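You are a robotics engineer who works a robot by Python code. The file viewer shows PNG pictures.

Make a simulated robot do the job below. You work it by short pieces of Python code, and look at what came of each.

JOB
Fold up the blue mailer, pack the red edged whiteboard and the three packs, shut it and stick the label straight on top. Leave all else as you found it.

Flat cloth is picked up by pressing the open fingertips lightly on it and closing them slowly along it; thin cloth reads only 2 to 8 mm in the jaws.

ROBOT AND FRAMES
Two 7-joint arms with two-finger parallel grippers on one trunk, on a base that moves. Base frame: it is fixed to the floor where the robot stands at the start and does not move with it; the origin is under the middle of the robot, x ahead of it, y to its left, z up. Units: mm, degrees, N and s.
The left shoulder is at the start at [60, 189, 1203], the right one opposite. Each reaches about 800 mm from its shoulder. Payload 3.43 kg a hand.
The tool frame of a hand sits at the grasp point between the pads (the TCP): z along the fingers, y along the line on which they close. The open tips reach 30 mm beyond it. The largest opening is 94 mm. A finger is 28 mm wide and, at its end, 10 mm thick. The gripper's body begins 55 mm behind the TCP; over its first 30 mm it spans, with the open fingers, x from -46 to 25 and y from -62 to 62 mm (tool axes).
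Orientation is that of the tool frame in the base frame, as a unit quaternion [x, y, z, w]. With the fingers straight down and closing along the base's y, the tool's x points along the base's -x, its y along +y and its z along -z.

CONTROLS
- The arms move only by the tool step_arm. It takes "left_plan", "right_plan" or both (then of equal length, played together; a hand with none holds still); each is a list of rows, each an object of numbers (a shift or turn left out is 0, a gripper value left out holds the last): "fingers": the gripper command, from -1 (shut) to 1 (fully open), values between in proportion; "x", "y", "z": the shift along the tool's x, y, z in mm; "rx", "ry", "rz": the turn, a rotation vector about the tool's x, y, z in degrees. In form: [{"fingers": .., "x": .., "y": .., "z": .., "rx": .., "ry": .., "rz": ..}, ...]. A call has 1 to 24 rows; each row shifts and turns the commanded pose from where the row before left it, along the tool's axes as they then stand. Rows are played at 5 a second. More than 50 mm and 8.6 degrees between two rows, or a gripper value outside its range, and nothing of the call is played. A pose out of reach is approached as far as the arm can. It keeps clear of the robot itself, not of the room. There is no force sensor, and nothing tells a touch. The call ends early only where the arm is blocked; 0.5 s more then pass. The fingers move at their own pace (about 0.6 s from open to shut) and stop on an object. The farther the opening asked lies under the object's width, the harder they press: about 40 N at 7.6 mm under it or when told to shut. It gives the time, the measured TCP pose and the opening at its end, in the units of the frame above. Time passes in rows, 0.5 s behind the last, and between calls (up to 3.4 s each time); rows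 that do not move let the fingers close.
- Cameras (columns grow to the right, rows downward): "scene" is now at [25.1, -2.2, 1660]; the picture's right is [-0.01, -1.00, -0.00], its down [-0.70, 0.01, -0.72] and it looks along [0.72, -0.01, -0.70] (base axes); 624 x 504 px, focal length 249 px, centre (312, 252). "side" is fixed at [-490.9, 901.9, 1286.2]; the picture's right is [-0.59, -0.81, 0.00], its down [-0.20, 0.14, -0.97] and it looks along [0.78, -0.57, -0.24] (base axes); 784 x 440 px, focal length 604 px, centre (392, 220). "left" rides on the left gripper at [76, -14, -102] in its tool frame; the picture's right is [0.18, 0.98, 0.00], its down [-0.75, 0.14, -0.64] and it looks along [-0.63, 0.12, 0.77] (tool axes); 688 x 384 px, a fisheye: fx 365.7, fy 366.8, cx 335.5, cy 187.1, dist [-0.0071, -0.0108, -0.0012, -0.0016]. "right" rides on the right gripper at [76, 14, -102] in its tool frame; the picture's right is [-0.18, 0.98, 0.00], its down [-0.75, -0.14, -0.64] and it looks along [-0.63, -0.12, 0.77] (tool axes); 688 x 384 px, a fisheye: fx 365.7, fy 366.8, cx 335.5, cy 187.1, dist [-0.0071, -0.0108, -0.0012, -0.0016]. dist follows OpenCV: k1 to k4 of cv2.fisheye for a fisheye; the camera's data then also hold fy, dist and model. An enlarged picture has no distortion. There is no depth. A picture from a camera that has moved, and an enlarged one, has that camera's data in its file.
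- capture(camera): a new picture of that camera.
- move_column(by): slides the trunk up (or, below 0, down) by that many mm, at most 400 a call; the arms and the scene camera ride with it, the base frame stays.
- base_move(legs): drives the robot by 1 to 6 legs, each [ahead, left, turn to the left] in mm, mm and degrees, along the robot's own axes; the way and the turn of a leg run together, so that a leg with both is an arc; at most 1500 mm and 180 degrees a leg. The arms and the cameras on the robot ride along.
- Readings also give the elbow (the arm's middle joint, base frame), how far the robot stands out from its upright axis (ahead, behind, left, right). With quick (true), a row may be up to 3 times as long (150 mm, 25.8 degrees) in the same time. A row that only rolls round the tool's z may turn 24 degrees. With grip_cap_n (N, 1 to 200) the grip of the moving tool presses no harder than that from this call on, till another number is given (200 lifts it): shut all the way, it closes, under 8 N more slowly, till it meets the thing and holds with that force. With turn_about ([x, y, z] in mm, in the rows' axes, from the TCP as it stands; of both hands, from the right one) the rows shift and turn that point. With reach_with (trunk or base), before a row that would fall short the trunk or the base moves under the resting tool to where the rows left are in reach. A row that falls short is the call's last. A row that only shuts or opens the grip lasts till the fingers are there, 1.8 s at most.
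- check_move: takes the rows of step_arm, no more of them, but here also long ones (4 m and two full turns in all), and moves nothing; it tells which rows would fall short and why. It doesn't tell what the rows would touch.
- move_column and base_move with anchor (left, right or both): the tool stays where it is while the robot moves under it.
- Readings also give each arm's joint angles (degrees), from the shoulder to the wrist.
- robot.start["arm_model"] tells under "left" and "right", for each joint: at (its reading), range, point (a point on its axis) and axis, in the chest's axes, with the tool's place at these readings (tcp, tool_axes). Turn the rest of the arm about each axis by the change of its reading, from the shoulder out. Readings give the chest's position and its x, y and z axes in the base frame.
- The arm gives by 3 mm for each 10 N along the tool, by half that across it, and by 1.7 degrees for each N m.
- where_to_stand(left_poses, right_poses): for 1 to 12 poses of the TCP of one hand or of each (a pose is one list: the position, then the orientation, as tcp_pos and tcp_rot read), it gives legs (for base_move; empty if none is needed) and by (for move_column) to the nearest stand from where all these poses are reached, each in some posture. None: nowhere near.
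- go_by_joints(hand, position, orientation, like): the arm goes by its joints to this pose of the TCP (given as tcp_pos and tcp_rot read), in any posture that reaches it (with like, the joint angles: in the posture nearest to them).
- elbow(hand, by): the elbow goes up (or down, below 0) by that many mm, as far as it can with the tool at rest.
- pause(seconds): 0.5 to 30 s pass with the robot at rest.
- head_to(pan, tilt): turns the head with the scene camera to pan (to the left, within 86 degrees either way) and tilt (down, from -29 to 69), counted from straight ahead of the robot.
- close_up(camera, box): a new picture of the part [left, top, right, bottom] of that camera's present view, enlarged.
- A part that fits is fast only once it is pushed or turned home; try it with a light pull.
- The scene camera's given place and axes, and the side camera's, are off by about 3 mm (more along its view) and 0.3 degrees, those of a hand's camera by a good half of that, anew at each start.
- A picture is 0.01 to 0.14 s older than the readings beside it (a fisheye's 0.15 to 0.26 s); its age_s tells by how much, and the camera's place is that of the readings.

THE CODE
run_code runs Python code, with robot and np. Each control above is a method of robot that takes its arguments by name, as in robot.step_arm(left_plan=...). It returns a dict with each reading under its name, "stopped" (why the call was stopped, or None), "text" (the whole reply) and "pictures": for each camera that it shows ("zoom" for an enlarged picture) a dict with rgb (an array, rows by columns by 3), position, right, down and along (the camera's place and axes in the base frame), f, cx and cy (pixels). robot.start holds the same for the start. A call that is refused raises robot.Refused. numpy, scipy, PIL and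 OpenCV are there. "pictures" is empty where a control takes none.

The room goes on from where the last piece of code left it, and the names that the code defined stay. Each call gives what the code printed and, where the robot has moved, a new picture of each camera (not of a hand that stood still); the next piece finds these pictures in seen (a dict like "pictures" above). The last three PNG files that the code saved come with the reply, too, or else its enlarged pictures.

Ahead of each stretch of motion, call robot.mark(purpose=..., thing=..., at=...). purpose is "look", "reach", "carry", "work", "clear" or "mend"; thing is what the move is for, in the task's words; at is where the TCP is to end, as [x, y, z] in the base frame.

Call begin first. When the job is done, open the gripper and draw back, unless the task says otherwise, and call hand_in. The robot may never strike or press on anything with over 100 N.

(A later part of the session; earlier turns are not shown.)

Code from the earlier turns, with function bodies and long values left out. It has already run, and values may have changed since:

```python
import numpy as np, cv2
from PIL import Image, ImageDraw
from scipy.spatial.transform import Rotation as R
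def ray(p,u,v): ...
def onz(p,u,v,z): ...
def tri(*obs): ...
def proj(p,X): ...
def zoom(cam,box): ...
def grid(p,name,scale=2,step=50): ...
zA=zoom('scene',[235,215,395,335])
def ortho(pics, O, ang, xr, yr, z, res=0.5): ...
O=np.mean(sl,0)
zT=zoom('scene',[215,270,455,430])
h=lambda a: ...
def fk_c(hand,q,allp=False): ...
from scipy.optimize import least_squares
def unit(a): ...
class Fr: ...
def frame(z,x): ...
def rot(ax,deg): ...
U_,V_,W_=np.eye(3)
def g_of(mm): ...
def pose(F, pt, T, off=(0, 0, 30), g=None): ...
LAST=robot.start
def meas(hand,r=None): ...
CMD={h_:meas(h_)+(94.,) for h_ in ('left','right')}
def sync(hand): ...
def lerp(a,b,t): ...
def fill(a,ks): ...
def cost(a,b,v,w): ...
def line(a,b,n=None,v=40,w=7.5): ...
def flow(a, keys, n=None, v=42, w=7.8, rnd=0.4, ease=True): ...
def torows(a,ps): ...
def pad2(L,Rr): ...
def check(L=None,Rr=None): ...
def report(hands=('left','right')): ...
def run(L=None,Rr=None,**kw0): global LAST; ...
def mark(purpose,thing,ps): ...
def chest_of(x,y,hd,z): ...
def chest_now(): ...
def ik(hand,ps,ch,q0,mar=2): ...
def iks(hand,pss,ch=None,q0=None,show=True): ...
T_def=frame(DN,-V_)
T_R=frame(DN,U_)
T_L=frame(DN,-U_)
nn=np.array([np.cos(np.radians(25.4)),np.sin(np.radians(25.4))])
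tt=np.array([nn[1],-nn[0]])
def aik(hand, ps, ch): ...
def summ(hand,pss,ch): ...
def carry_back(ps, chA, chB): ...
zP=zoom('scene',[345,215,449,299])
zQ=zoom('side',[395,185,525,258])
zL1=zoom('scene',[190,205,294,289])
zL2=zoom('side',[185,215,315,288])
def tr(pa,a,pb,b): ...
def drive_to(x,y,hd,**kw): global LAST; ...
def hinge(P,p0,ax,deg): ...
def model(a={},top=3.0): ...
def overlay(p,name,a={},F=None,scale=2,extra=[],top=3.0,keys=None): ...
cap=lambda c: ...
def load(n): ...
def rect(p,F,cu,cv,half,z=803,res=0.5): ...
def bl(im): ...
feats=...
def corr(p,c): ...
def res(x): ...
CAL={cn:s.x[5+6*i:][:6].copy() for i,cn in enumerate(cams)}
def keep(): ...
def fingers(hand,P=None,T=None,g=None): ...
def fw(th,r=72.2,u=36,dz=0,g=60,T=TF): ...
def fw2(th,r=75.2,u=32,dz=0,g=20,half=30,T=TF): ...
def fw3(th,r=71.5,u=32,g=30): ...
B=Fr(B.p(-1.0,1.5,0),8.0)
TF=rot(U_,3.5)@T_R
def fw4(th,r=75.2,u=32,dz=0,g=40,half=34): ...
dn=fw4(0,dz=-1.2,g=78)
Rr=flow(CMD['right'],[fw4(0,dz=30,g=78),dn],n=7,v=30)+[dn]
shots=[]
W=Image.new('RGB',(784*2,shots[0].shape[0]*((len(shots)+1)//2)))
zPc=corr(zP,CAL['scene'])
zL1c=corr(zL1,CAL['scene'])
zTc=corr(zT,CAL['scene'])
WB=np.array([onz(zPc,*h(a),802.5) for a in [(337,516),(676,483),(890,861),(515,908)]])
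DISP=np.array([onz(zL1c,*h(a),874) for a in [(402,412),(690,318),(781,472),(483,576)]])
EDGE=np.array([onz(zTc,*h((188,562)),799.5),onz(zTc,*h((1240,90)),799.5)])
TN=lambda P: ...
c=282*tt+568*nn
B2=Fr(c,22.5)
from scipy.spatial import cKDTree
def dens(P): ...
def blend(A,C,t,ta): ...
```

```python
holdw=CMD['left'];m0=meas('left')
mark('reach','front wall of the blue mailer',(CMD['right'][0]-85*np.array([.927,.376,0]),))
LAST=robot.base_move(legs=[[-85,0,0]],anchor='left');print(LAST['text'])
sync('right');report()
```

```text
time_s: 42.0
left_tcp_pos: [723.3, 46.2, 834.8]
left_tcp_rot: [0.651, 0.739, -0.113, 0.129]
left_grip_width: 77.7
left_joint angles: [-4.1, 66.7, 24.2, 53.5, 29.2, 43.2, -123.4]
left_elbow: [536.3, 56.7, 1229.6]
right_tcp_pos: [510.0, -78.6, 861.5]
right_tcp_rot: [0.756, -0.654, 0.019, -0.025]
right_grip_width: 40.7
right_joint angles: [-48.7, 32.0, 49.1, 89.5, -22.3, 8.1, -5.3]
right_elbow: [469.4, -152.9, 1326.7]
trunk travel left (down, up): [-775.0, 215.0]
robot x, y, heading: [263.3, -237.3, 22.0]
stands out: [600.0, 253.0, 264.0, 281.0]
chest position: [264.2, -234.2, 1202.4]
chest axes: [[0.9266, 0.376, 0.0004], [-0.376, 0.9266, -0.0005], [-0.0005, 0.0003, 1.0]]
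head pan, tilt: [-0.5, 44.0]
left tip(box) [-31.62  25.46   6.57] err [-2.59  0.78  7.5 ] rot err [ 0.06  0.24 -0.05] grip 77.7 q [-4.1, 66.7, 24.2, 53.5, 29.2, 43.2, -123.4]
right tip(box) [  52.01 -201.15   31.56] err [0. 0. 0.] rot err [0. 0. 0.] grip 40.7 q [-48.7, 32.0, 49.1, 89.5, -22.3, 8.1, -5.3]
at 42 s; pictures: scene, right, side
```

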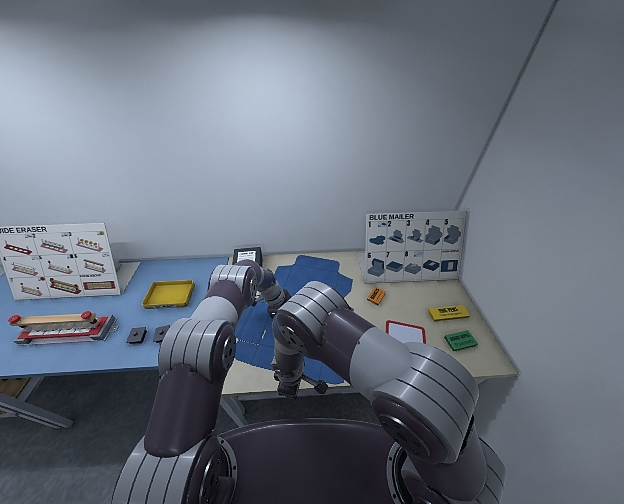

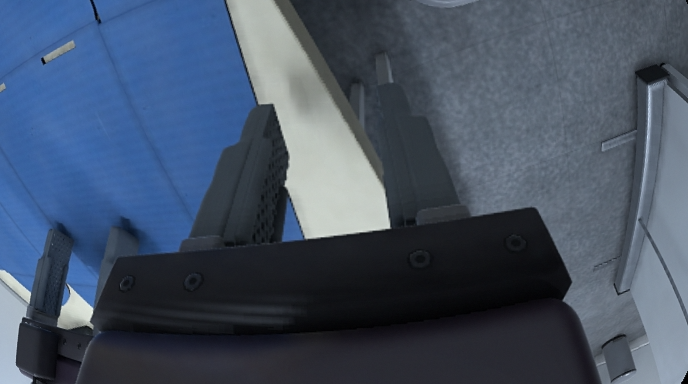

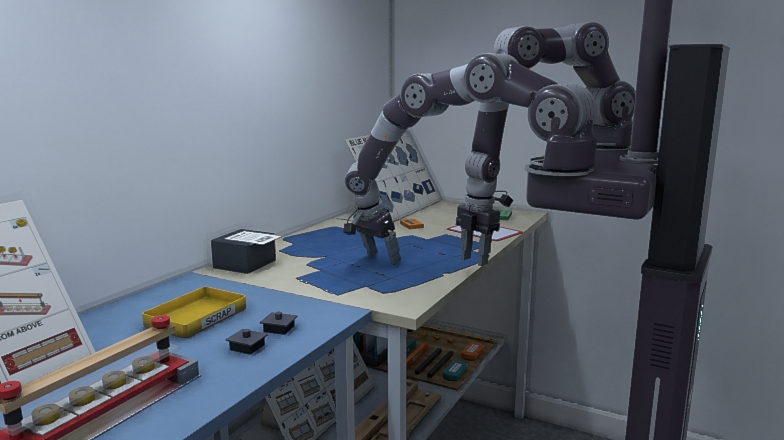

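```python
def reframe(ps,A,C,dz=0):
    M=C.M@A.M.T;return (C.O+M@(ps[0]-A.O)+np.array([0,0,dz]),M@ps[1],ps[2])
ts=[0.03,0.12,0.26,0.43,0.6,0.76,0.89,0.97,1,1]
L=[reframe(CMD['left'],B,blend(B,B2,t,t**1.5),2.0) for t in ts]
def scoop(F,u,v,z,phi,g): return pose(F,(u,v,z),rot(U_,phi)@T_R,off=(0,g/2,30),g=g)
Rr=flow(CMD['right'],[scoop(B2,55,-180,0,20,94)],n=10)
if 'every row' in check(L,Rr):
    mark('work','blue mailer',L[-1]); run(L,Rr,grip_cap_n=200)
    B=B2
    overlay(corr(zoom('side',[275,205,505,330]),CAL['side']),'a.png');overlay(corr(cap('right'),CAL['right']),'b.png',extra=fingers('right'));overlay(corr(zoom('scene',[200,240,420,420]),CAL['scene']),'c.png')
```

```text
CHECK: every row is in reach
left tip(box) [-32.89 -50.35   9.1 ] err [-1.29  3.95  8.  ] rot err [-0.26  0.   -0.16] grip 78.0 q [-1.7, 47.1, 43.2, 71.2, 49.1, 26.7, -134.6]
right tip(box) [  89.62 -189.44   14.51] err [-0.16 -0.91 -1.57] rot err [0.01 0.08 0.04] grip 91.4 q [-53.2, 5.1, 96.3, 67.2, -93.9, 15.9, 55.1]
t 45.2 chest [265.6, -233.1, 1202.5]
at 45 s; pictures: scene, right, left, side, a.png, b.png, c.png
```

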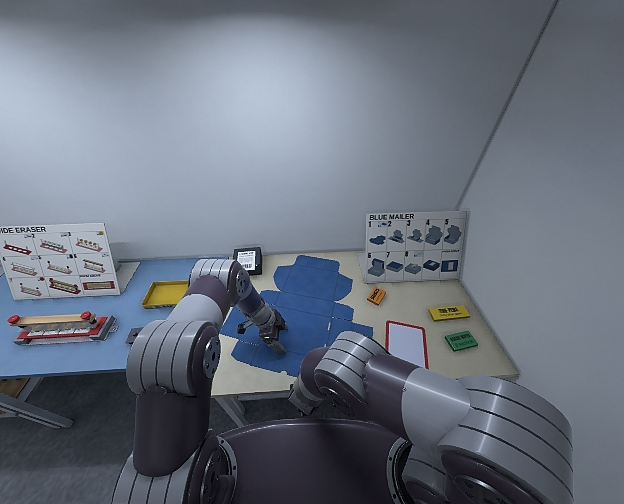

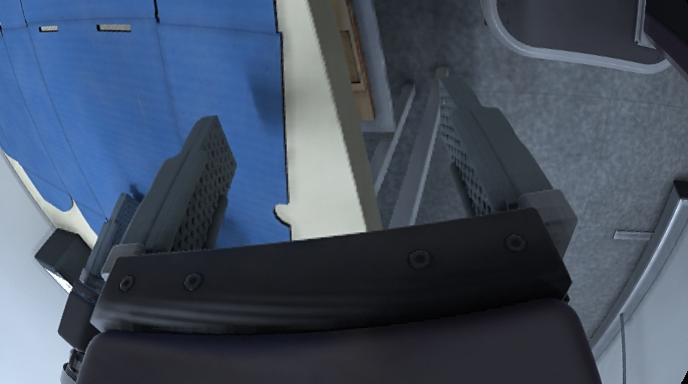

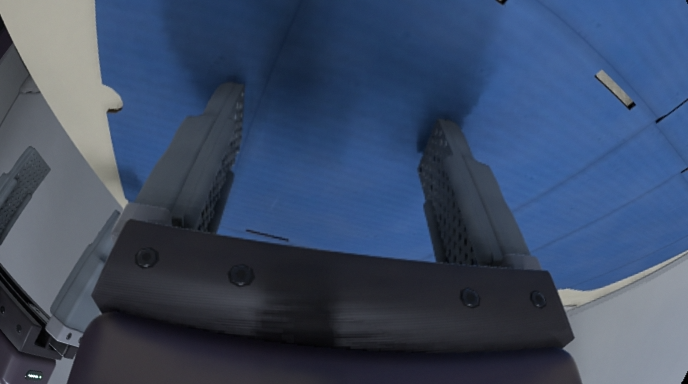

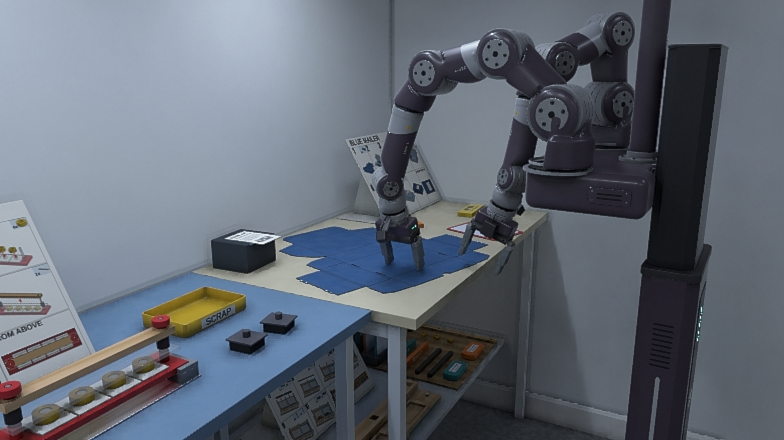

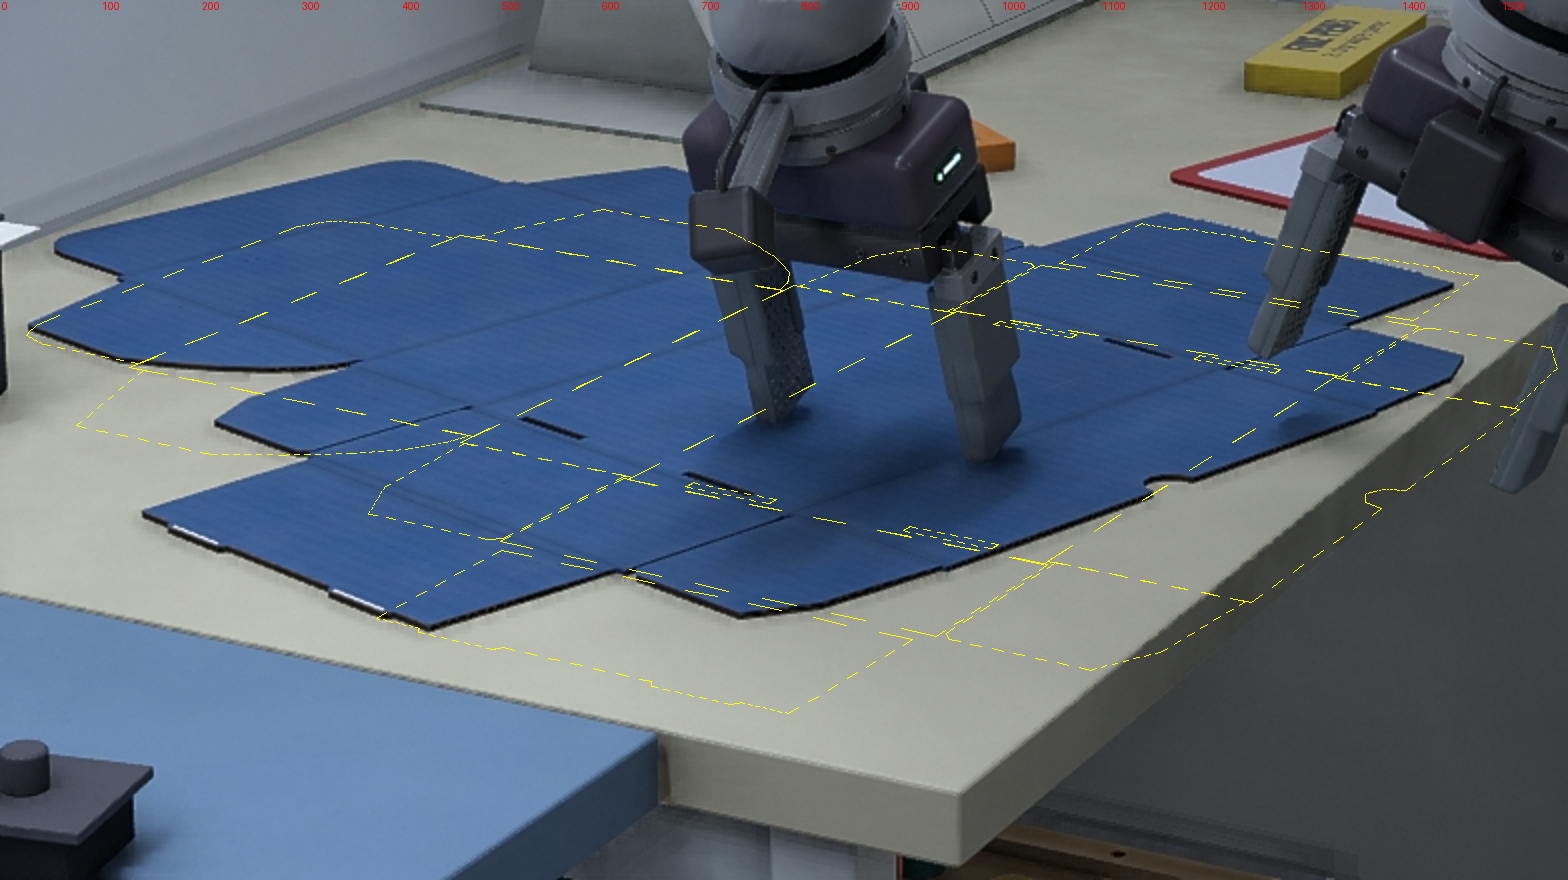

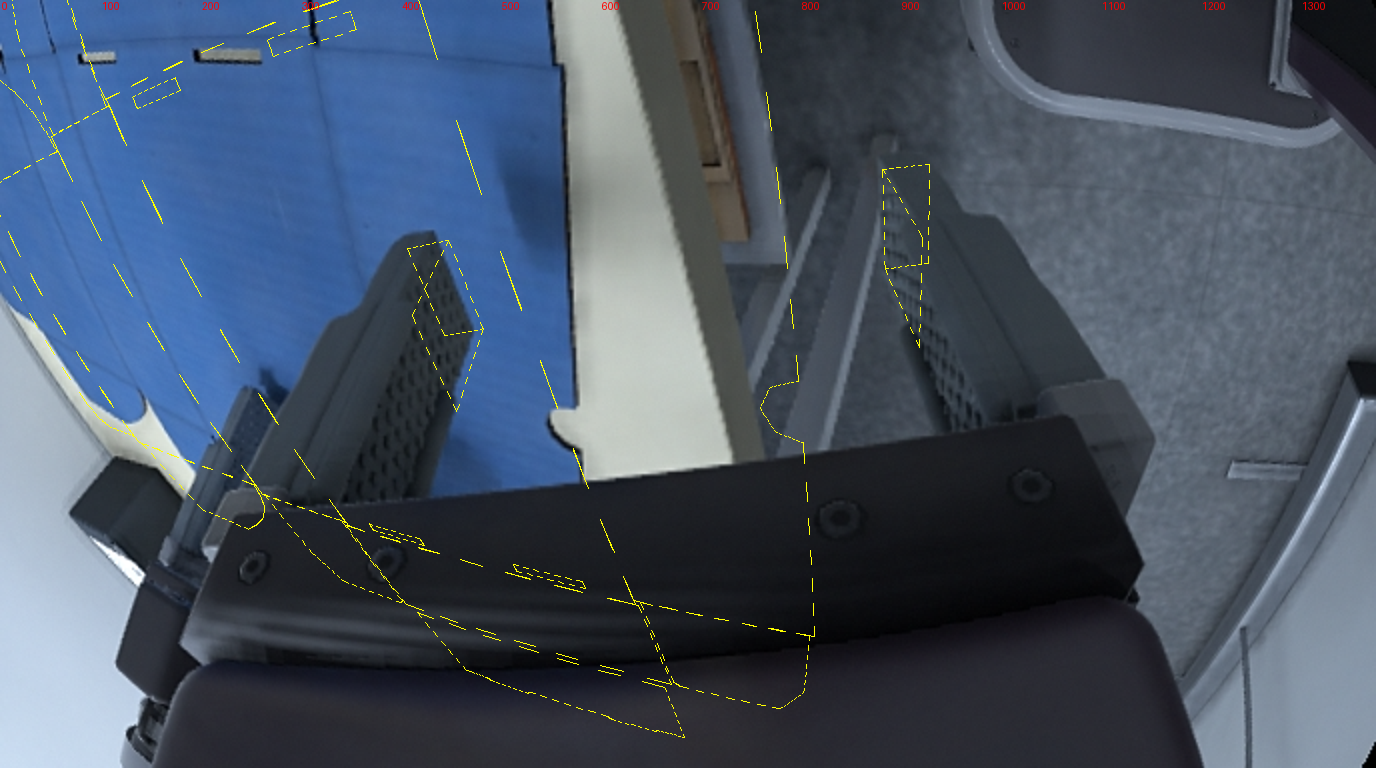

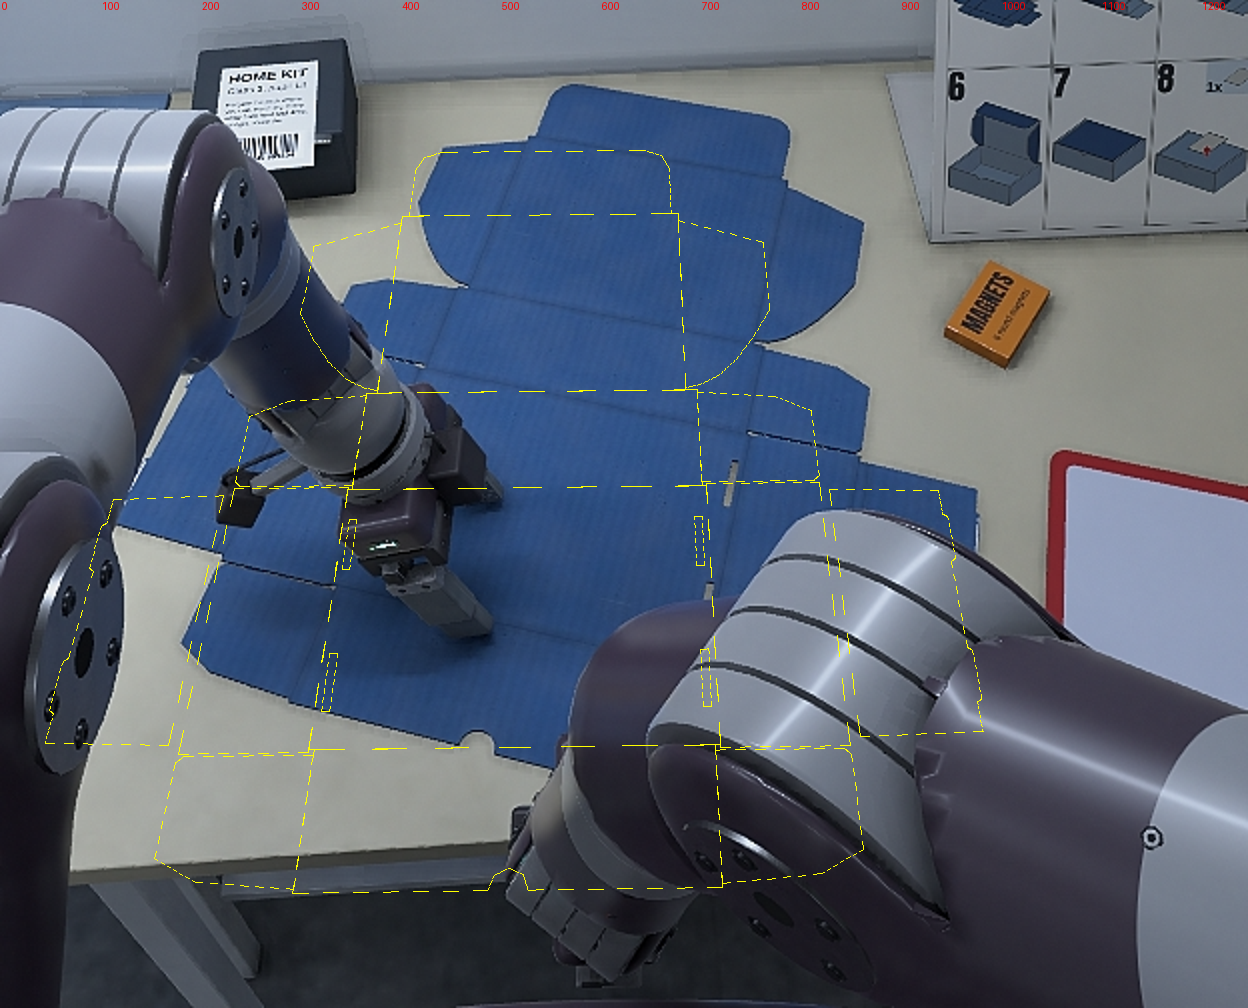

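```python
B0=Fr(O,7.1)
def register(F,pics,fs=feats,z=802.5,thr=0.88,show=True):
    ob=[]
    for (cu,cv) in fs:
        t,ok=rect(zA,B0,cu,cv,20)
        if not ok.all() or (cu,cv) in ((-276,-78),(-200,-83)): continue
        t=bl(t)
        for i,p in enumerate(pics):
            s_,ok=rect(p,F,cu,cv,34,z)
            if ok.mean()<0.85: continue
            m=cv2.matchTemplate(bl(s_),t,cv2.TM_CCOEFF_NORMED);_,mx,_,(x,y)=cv2.minMaxLoc(m)
            if mx>thr and 0<x<m.shape[1]-1 and 0<y<m.shape[0]-1: ob.append((i,cu,cv,(x-28)*0.5,-(y-28)*0.5))
    ob=np.array(ob)
    f=lambda x:np.r_[x[0]-np.radians(x[2])*ob[:,2]-ob[:,3],x[1]+np.radians(x[2])*ob[:,1]-ob[:,4]]
    s_=least_squares(f,[0,0,0],loss='soft_l1')
    if show:
        r=f(s_.x).reshape(2,-1);print('shift',s_.x,[(i,int((ob[:,0]==i).sum()),r[:,ob[:,0]==i].mean(1).round(1)) for i in set(ob[:,0])])
    return Fr(F.p(s_.x[0],s_.x[1],0),F.ang+s_.x[2])
def zc_(cam,box): return corr(zoom(cam,box),CAL[cam])
def cc_(cam): return corr(cap(cam),CAL[cam])
B=Fr((704.2,2.0),8.0)
B=register(B,[zc_('scene',[200,240,420,420]),zc_('side',[275,205,505,330]),cc_('right'),cc_('left')]);print(B.O,B.ang)
def hookL(F,z=-1,dv=0,tilt=22): return pose(F,(-216,82+dv,z),rot(U_,tilt)@T_def,off=(13,0,30),g=0)
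def hookR(F,z=-1,dv=0,tilt=8): return pose(F,(216,82+dv,z),rot(U_,tilt)@T_def,off=(13,0,30),g=0)
summ('left',[hookL(B,z=25,dv=8),hookL(B,dv=6),hookL(B2)],chest_now());summ('right',[hookR(B,dv=6),hookR(B2)],chest_now())
import io,contextlib
plt=zoom('side',[275,205,505,330])
```

```text
shift [ 0.65 -0.32  0.41] [(np.float64(0.0), 15, array([-0.6, -1.1])), (np.float64(1.0), 15, array([1.8, 1.1])), (np.float64(2.0), 3, array([-5.5,  5.8])), (np.float64(3.0), 3, array([-2.8, -5.7]))]
[703.97   1.32 800.  ] 8.412550699721207
  left (10, array([  8.,  62.,  57.,   5.,  13.,  36., -31.]), array([  8.,  71.,  12.,  59.,  25.,  19., -44.]))
  left (10, array([  8.,  67.,  54.,   5.,  14.,  34., -32.]), array([  8.,  78.,   5.,  61.,  28.,  17., -47.]))
  left (16, array([ 14.,  32.,  92.,  20.,  20.,  15., -32.]), array([ 14.,  61.,  15.,  94., -24., -12.,  11.]))
  right (13, array([-2., 48., 77.,  7., -3., 40., 18.]), array([-2., 69.,  7., 80., -8., 16., 23.]))
  right (14, array([-5., 43., 84.,  7., -1., 38.,  6.]), array([-5., 66.,  9., 85., -3., 12.,  8.]))
at 45 s; pictures: 081_zoom.png, 082_zoom.png, 085_zoom.png
```

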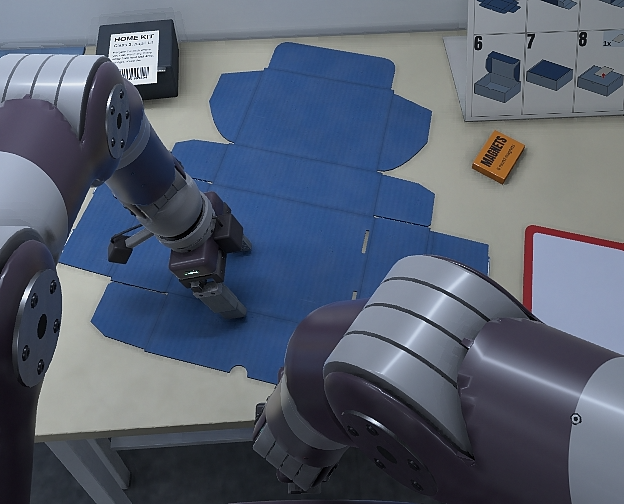

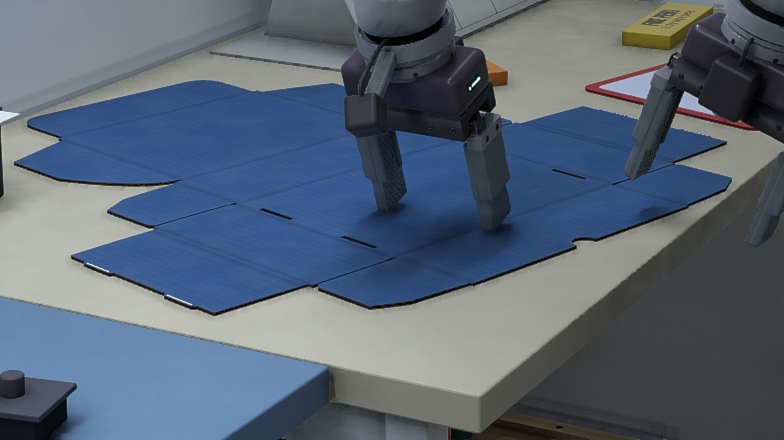

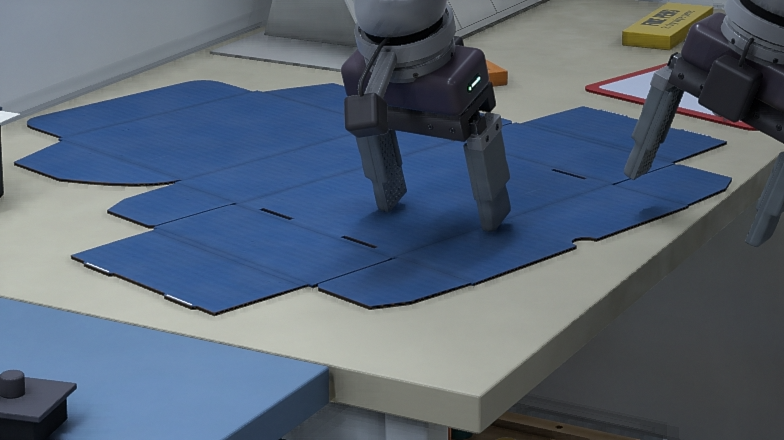

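```python
def est(hand):
    P,T=meas(hand);p=cap(hand);m=np.array([76,-14.1 if hand=='left' else 14.1,-102.])
    return (P+p['position']-T@m)/2,P,p['position']-T@m
def resync(hand,k=0.6):
    E,P,C=est(hand);c=CMD[hand];print(hand,'read-cmd',B.M.T@(P-c[0]),'cam-cmd',B.M.T@(C-c[0]))
    rv=R.from_matrix(meas(hand)[1]@c[1].T).as_rotvec()
    CMD[hand]=(c[0]+k*(E-c[0]),R.from_rotvec(0.4*rv).as_matrix()@c[1],c[2])
def up(ps,dz,g=None): return (ps[0]+np.array([0,0,dz]),ps[1],g)
L=flow(CMD['left'],[up(CMD['left'],35),hookL(B,z=35,dv=9),hookL(B,z=9,dv=9)],n=15)
Rr=flow(CMD['right'],[up(CMD['right'],25),hookR(B,z=35,dv=9),hookR(B,z=9,dv=9)],n=15)
if 'every row' in check(L,Rr):
    mark('reach','blue mailer',L[-1]); run(L,Rr); resync('left');resync('right')
    overlay(zc_('scene',[200,240,420,420]),'a.png',extra=fingers('left')+fingers('right'))
```

```text
CHECK: every row is in reach
left tip(box) [-219.21  104.84   23.12] err [-3.16  1.69  9.21] rot err [0.2  0.1  0.02] grip 0.0 q [8.2, 72.2, 12.4, 57.8, 26.1, 18.4, -45.4]
right tip(box) [216.89 103.78  10.09] err [ 0.72 -0.1  -0.72] rot err [ 0.02 -0.38  0.3 ] grip 0.0 q [-1.9, 71.5, -1.6, 86.6, -8.9, 15.8, 23.8]
t 48.8 chest [266.6, -234.8, 1206.5]
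left read-cmd [-3.16  1.69  9.21] cam-cmd [-2.61  1.55  9.21]
right read-cmd [ 0.72 -0.1  -0.72] cam-cmd [ 1.61  0.56 -0.42]
at 49 s; pictures: scene, right, left, side, a.png
```

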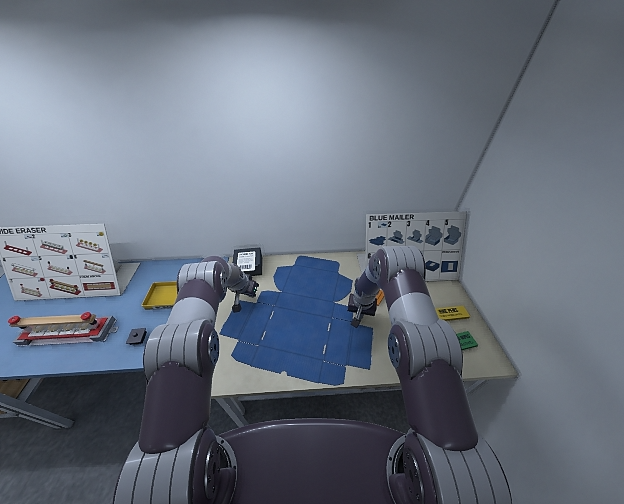

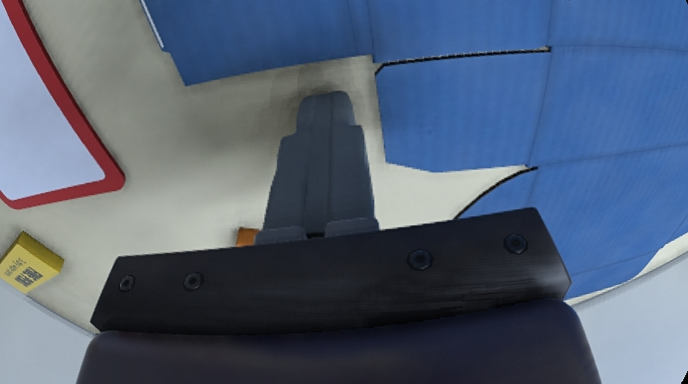

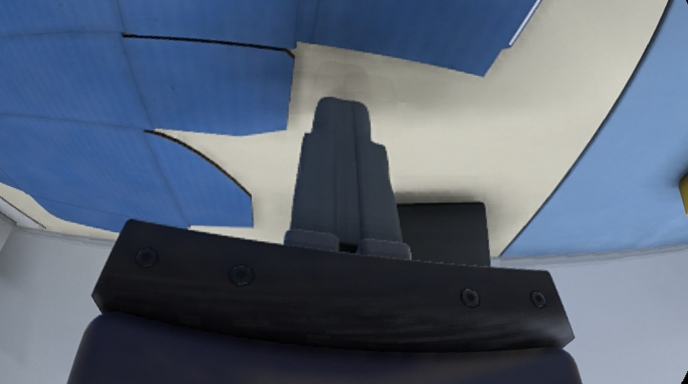

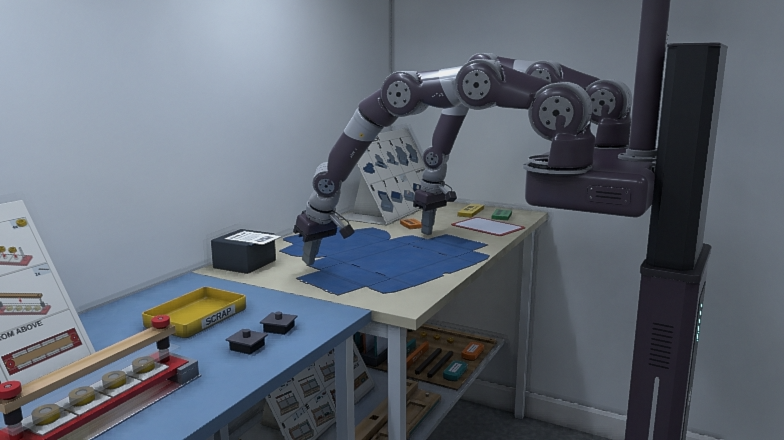

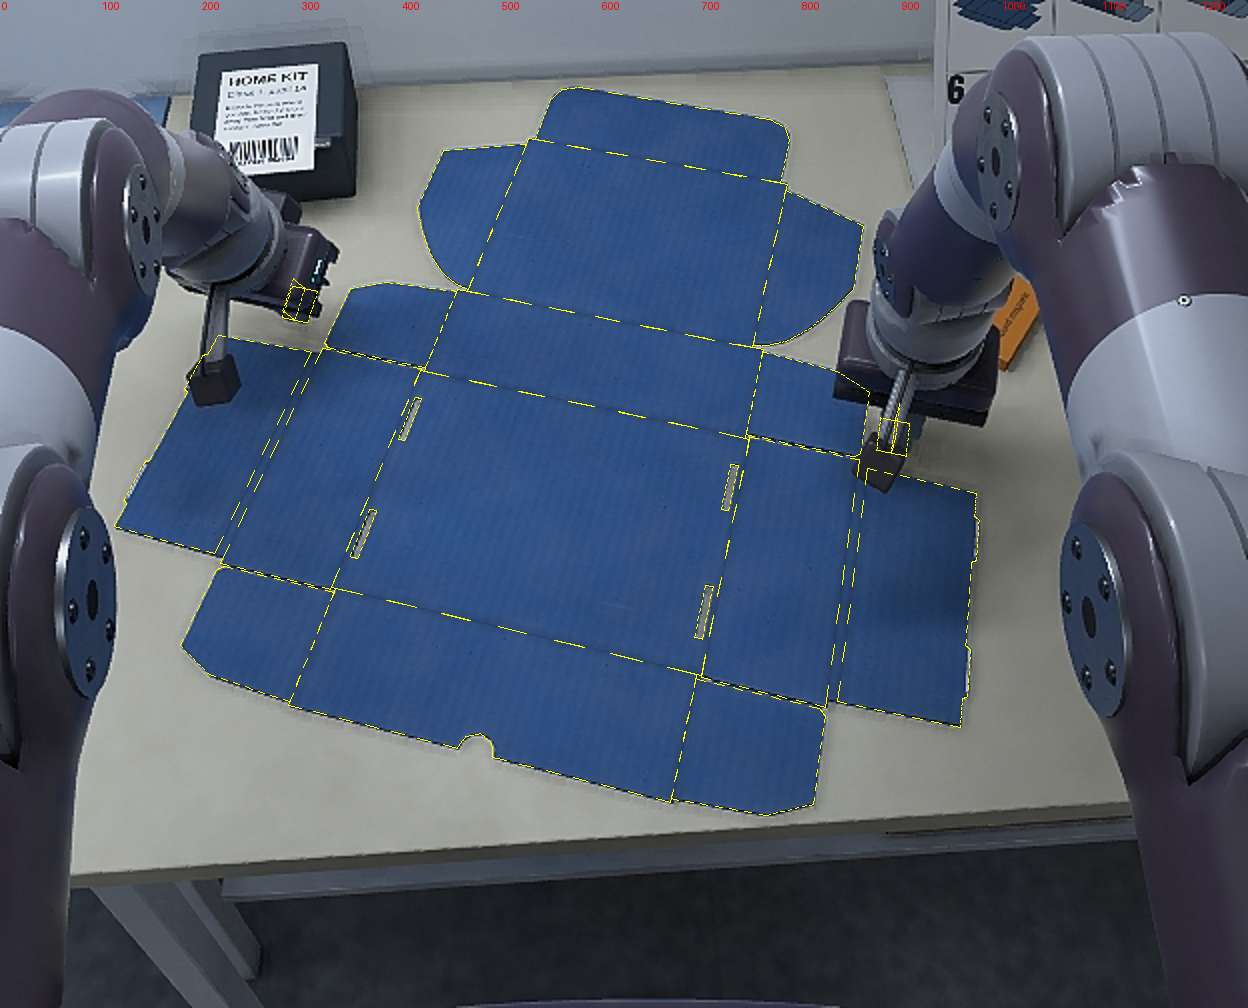

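```python
resync('left',1.0)
B2=Fr(282*tt+568*nn,22.5)
ts=[0.04,0.14,0.28,0.44,0.6,0.75,0.88,0.97,1]
L=[hookL(B,z=6,dv=8),hookL(B,z=-0.5,dv=6),hookL(B,z=-1,dv=1)]+[hookL(blend(B,B2,t,t**1.4),dv=-2) for t in ts]
Rr=[hookR(B,z=3,dv=8),hookR(B,z=-0.5,dv=6),hookR(B,z=-1,dv=1)]+[hookR(blend(B,B2,t,t**1.4),dv=-2) for t in ts]
if 'every row' in check(L,Rr):
    mark('work','blue mailer',L[-1]); run(L,Rr)
    zs=zc_('scene',[200,240,420,420]);B=register(B2,[zs,zc_('side',[275,205,505,330])]);print(B.O,B.ang,B.inv(EDGE))
    overlay(zs,'a.png')
```

```text
left read-cmd [-1.43  0.72  3.69] cam-cmd [-0.88  0.58  3.69]
CHECK: every row is in reach
left tip(box) [-227.86  -33.23    5.05] err [1.93 0.87 1.11] rot err [ 0.34 -0.11 -0.08] grip 0.0 q [14.4, 36.0, 69.4, 50.6, 67.8, 5.8, -80.6]
right tip(box) [190.63  70.87   1.98] err [ 1.69 -0.72  1.18] rot err [-0.17  0.04 -0.08] grip 0.0 q [-5.4, 68.8, 1.9, 90.7, -3.8, 10.7, 8.7]
t 51.7 chest [265.9, -233.2, 1204.1]
shift [ 9.86 -0.18 -0.21] [(np.float64(0.0), 19, array([ 0.4, -0.6])), (np.float64(1.0), 11, array([1.8, 0.7]))]
[637.66 -20.28 800.  ] 22.286839956093292 [[-302.78 -148.85   -0.5 ]
 [ 648.57  -96.84   -0.5 ]]
at 52 s; pictures: scene, right, left, side, a.png
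```

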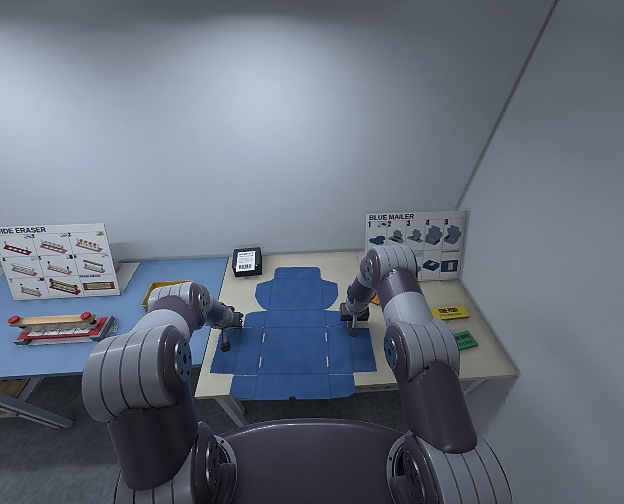

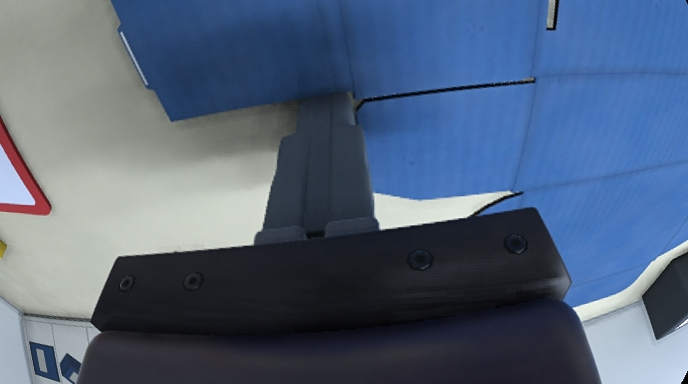

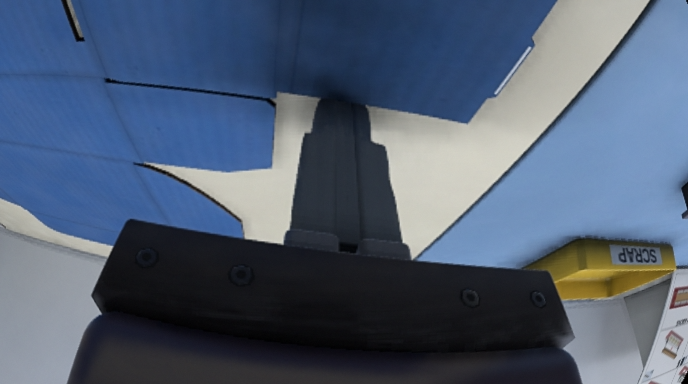

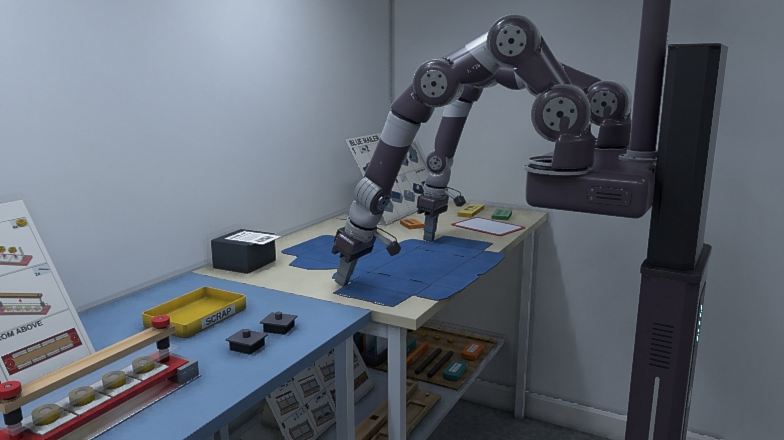

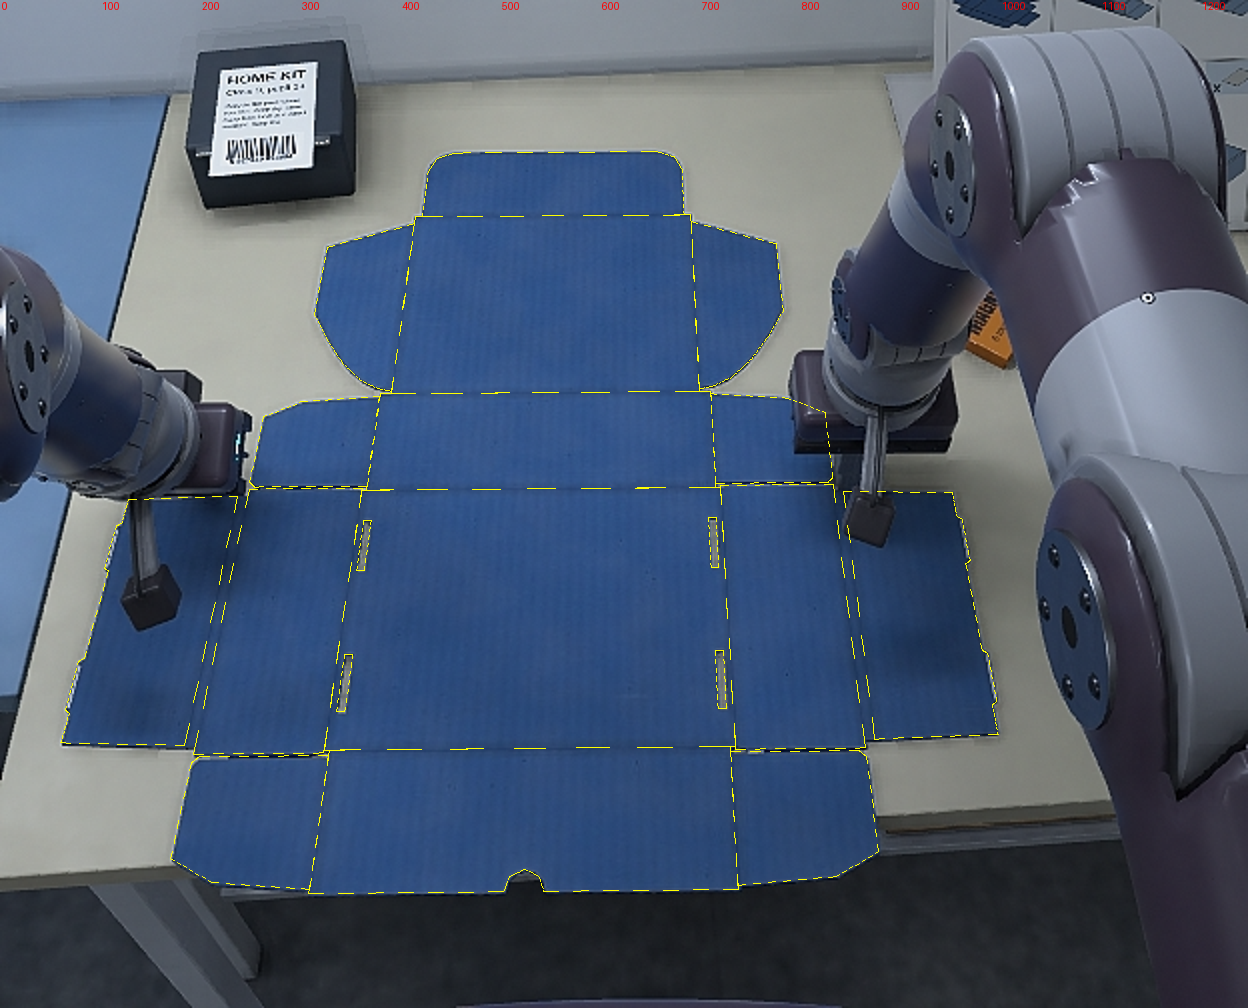

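```python
def holdL(F,u=-45,v=25,z=-3,tilt=20,g=78): return pose(F,(u,v,z),rot(V_,-tilt)@T_L,off=(13,0,30),g=g)
def holdR(F,u=45,v=25,z=-3,tilt=20,g=78): return pose(F,(u,v,z),rot(V_,tilt)@T_R,off=(13,0,30),g=g)
aw=lambda ps,d,g=None:(ps[0]+B.d(d),ps[1],g)
L=flow(CMD['left'],[aw(CMD['left'],(0,4,30)),holdL(B,z=35),holdL(B,z=8)],n=14)+[holdL(B,z=1),holdL(B)]
Rr=flow(CMD['right'],[aw(CMD['right'],(3,4,35)),scoop(B,60,-182,22,20,94),scoop(B,58,-172,-18,20,94)],n=16)
if 'every row' in check(L,Rr):
    mark('reach','front wall of the blue mailer',Rr[-1]); run(L,Rr); resync('right')
    overlay(zc_('side',[330,205,540,325]),'a.png',extra=fingers('left')+fingers('right'))
```

```text
CHECK: every row is in reach
left tip(box) [-32.11  26.42   7.7 ] err [0.7  1.37 6.26] rot err [0.02 0.07 0.24] grip 77.3 q [-2.7, 36.7, 71.4, 43.8, 38.5, 33.1, -120.6]
right tip(box) [  55.78 -127.08   -0.88] err [-2.21  0.72  1.03] rot err [ 0.08  0.03 -0.02] grip 94.0 q [-50.2, 13.3, 92.3, 67.2, -110.9, 16.3, 70.0]
t 56.0 chest [263.8, -235.4, 1204.9]
right read-cmd [-2.21  0.72  1.03] cam-cmd [-1.64  0.97  2.92]
at 56 s; pictures: scene, right, left, side, a.png
```

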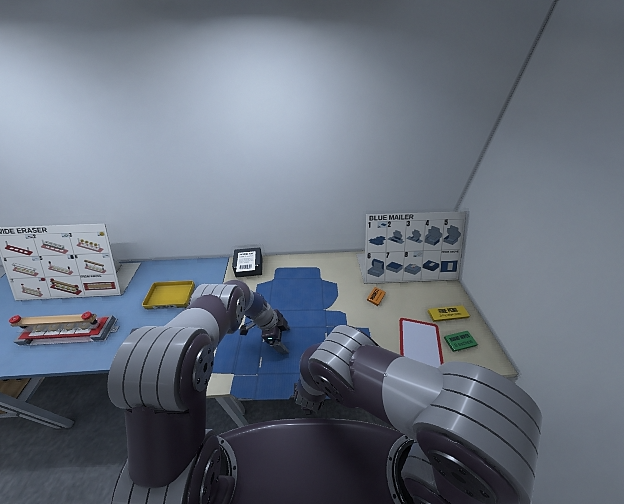

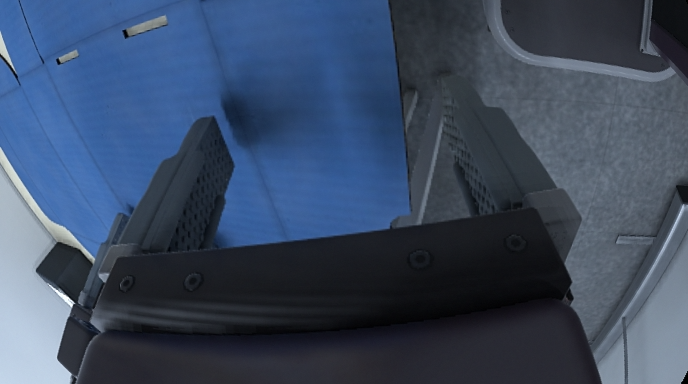

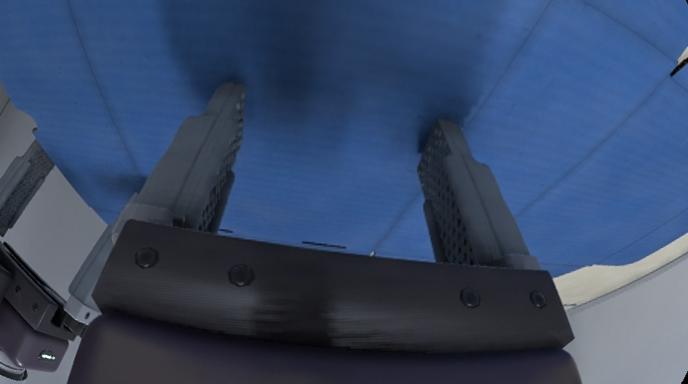

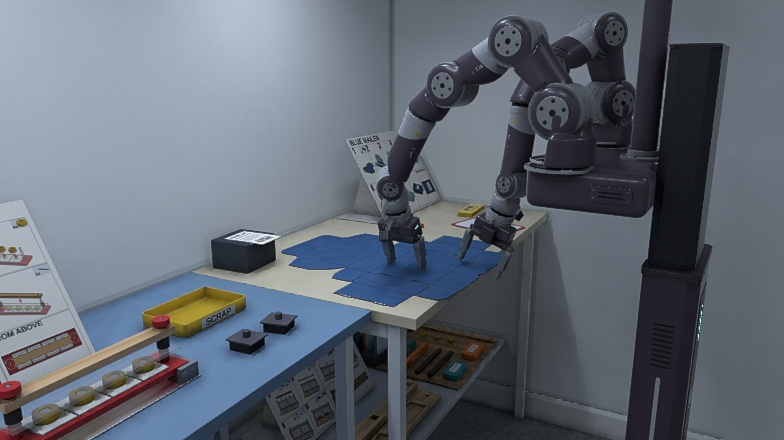

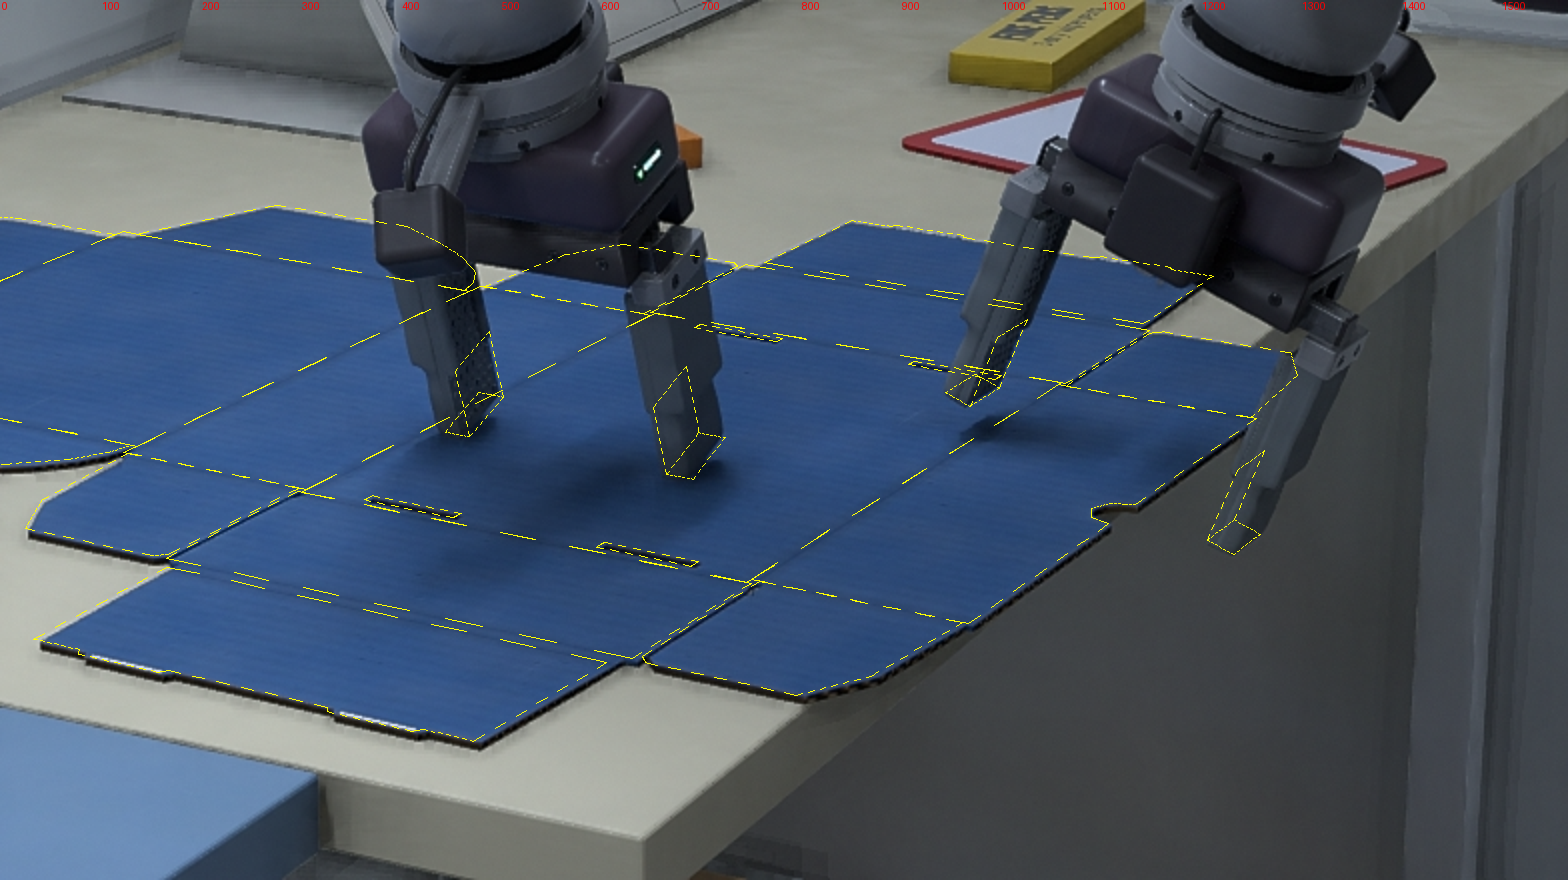

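```python
def fpush(th,phi,g,u=58,s=23,out=0.8,F=None):
    F=F or B;t=np.radians(th);e=np.array([0,-np.cos(t),np.sin(t)]);n=np.array([0,-np.sin(t),-np.cos(t)]);H=np.array([u,-83.5,1.5])
    T=rot(U_,phi)@T_R
    if th+phi<=90: return pose(F,H+e*(75+out)+n*1.5,T,off=(0,g/2,30-s),g=g)
    return pose(F,H+e*(75+out-s)+n*1.5,T,off=(0,g/2,30),g=g)
Rr=[scoop(B,58,-160,-22,20,94),scoop(B,58,-152.5,-23,20,94)]+[fpush(t,p,g) for t,p,g in [(2,20,94),(10,20,94),(21,20,90),(33,19,84),(46,16,76),(59,12,68),(72,8,60),(85,4,54),(96,1,50),(105,0,50)]]
if 'every row' in check(None,Rr):
    mark('work','front wall of the blue mailer',Rr[-1]); run(None,Rr)
    za=zc_('side',[330,205,540,325]);overlay(za,'a.png',{'F':105})
    run(None,[fpush(t,0,50) for t in (92,76,66)])
    za=zc_('side',[330,205,540,325]);overlay(za,'b.png',{'F':80})
```

```text
CHECK: every row is in reach
left tip(box) [-32.06  28.27   7.49] err [0.79 3.17 6.06] rot err [0.11 0.13 0.26] grip 77.2 q [-2.7, 37.4, 69.2, 46.0, 39.2, 32.3, -121.1]
right tip(box) [ 58.96 -48.42  52.9 ] err [ 0.98 -1.84  0.01] rot err [-0.57  0.03  0.05] grip 50.8 q [-30.3, 47.2, 19.7, 100.0, 1.6, 13.4, -61.5]
t 59.7 chest [264.3, -234.9, 1204.5]
left tip(box) [-32.06  28.27   7.49] err [0.79 3.17 6.06] rot err [0.11 0.13 0.26] grip 77.2 q [-2.7, 37.3, 69.3, 46.1, 39.2, 32.3, -121.2]
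right tip(box) [ 57.92 -91.38  47.4 ] err [ 0.09 -0.72  0.26] rot err [ 0.06  0.32 -0.02] grip 50.4 q [-34.2, 44.0, 23.9, 106.3, 1.8, 5.6, -57.7]
t 61.3 chest [264.2, -233.6, 1204.2]
at 61 s; pictures: scene, right, side, a.png, b.png
```

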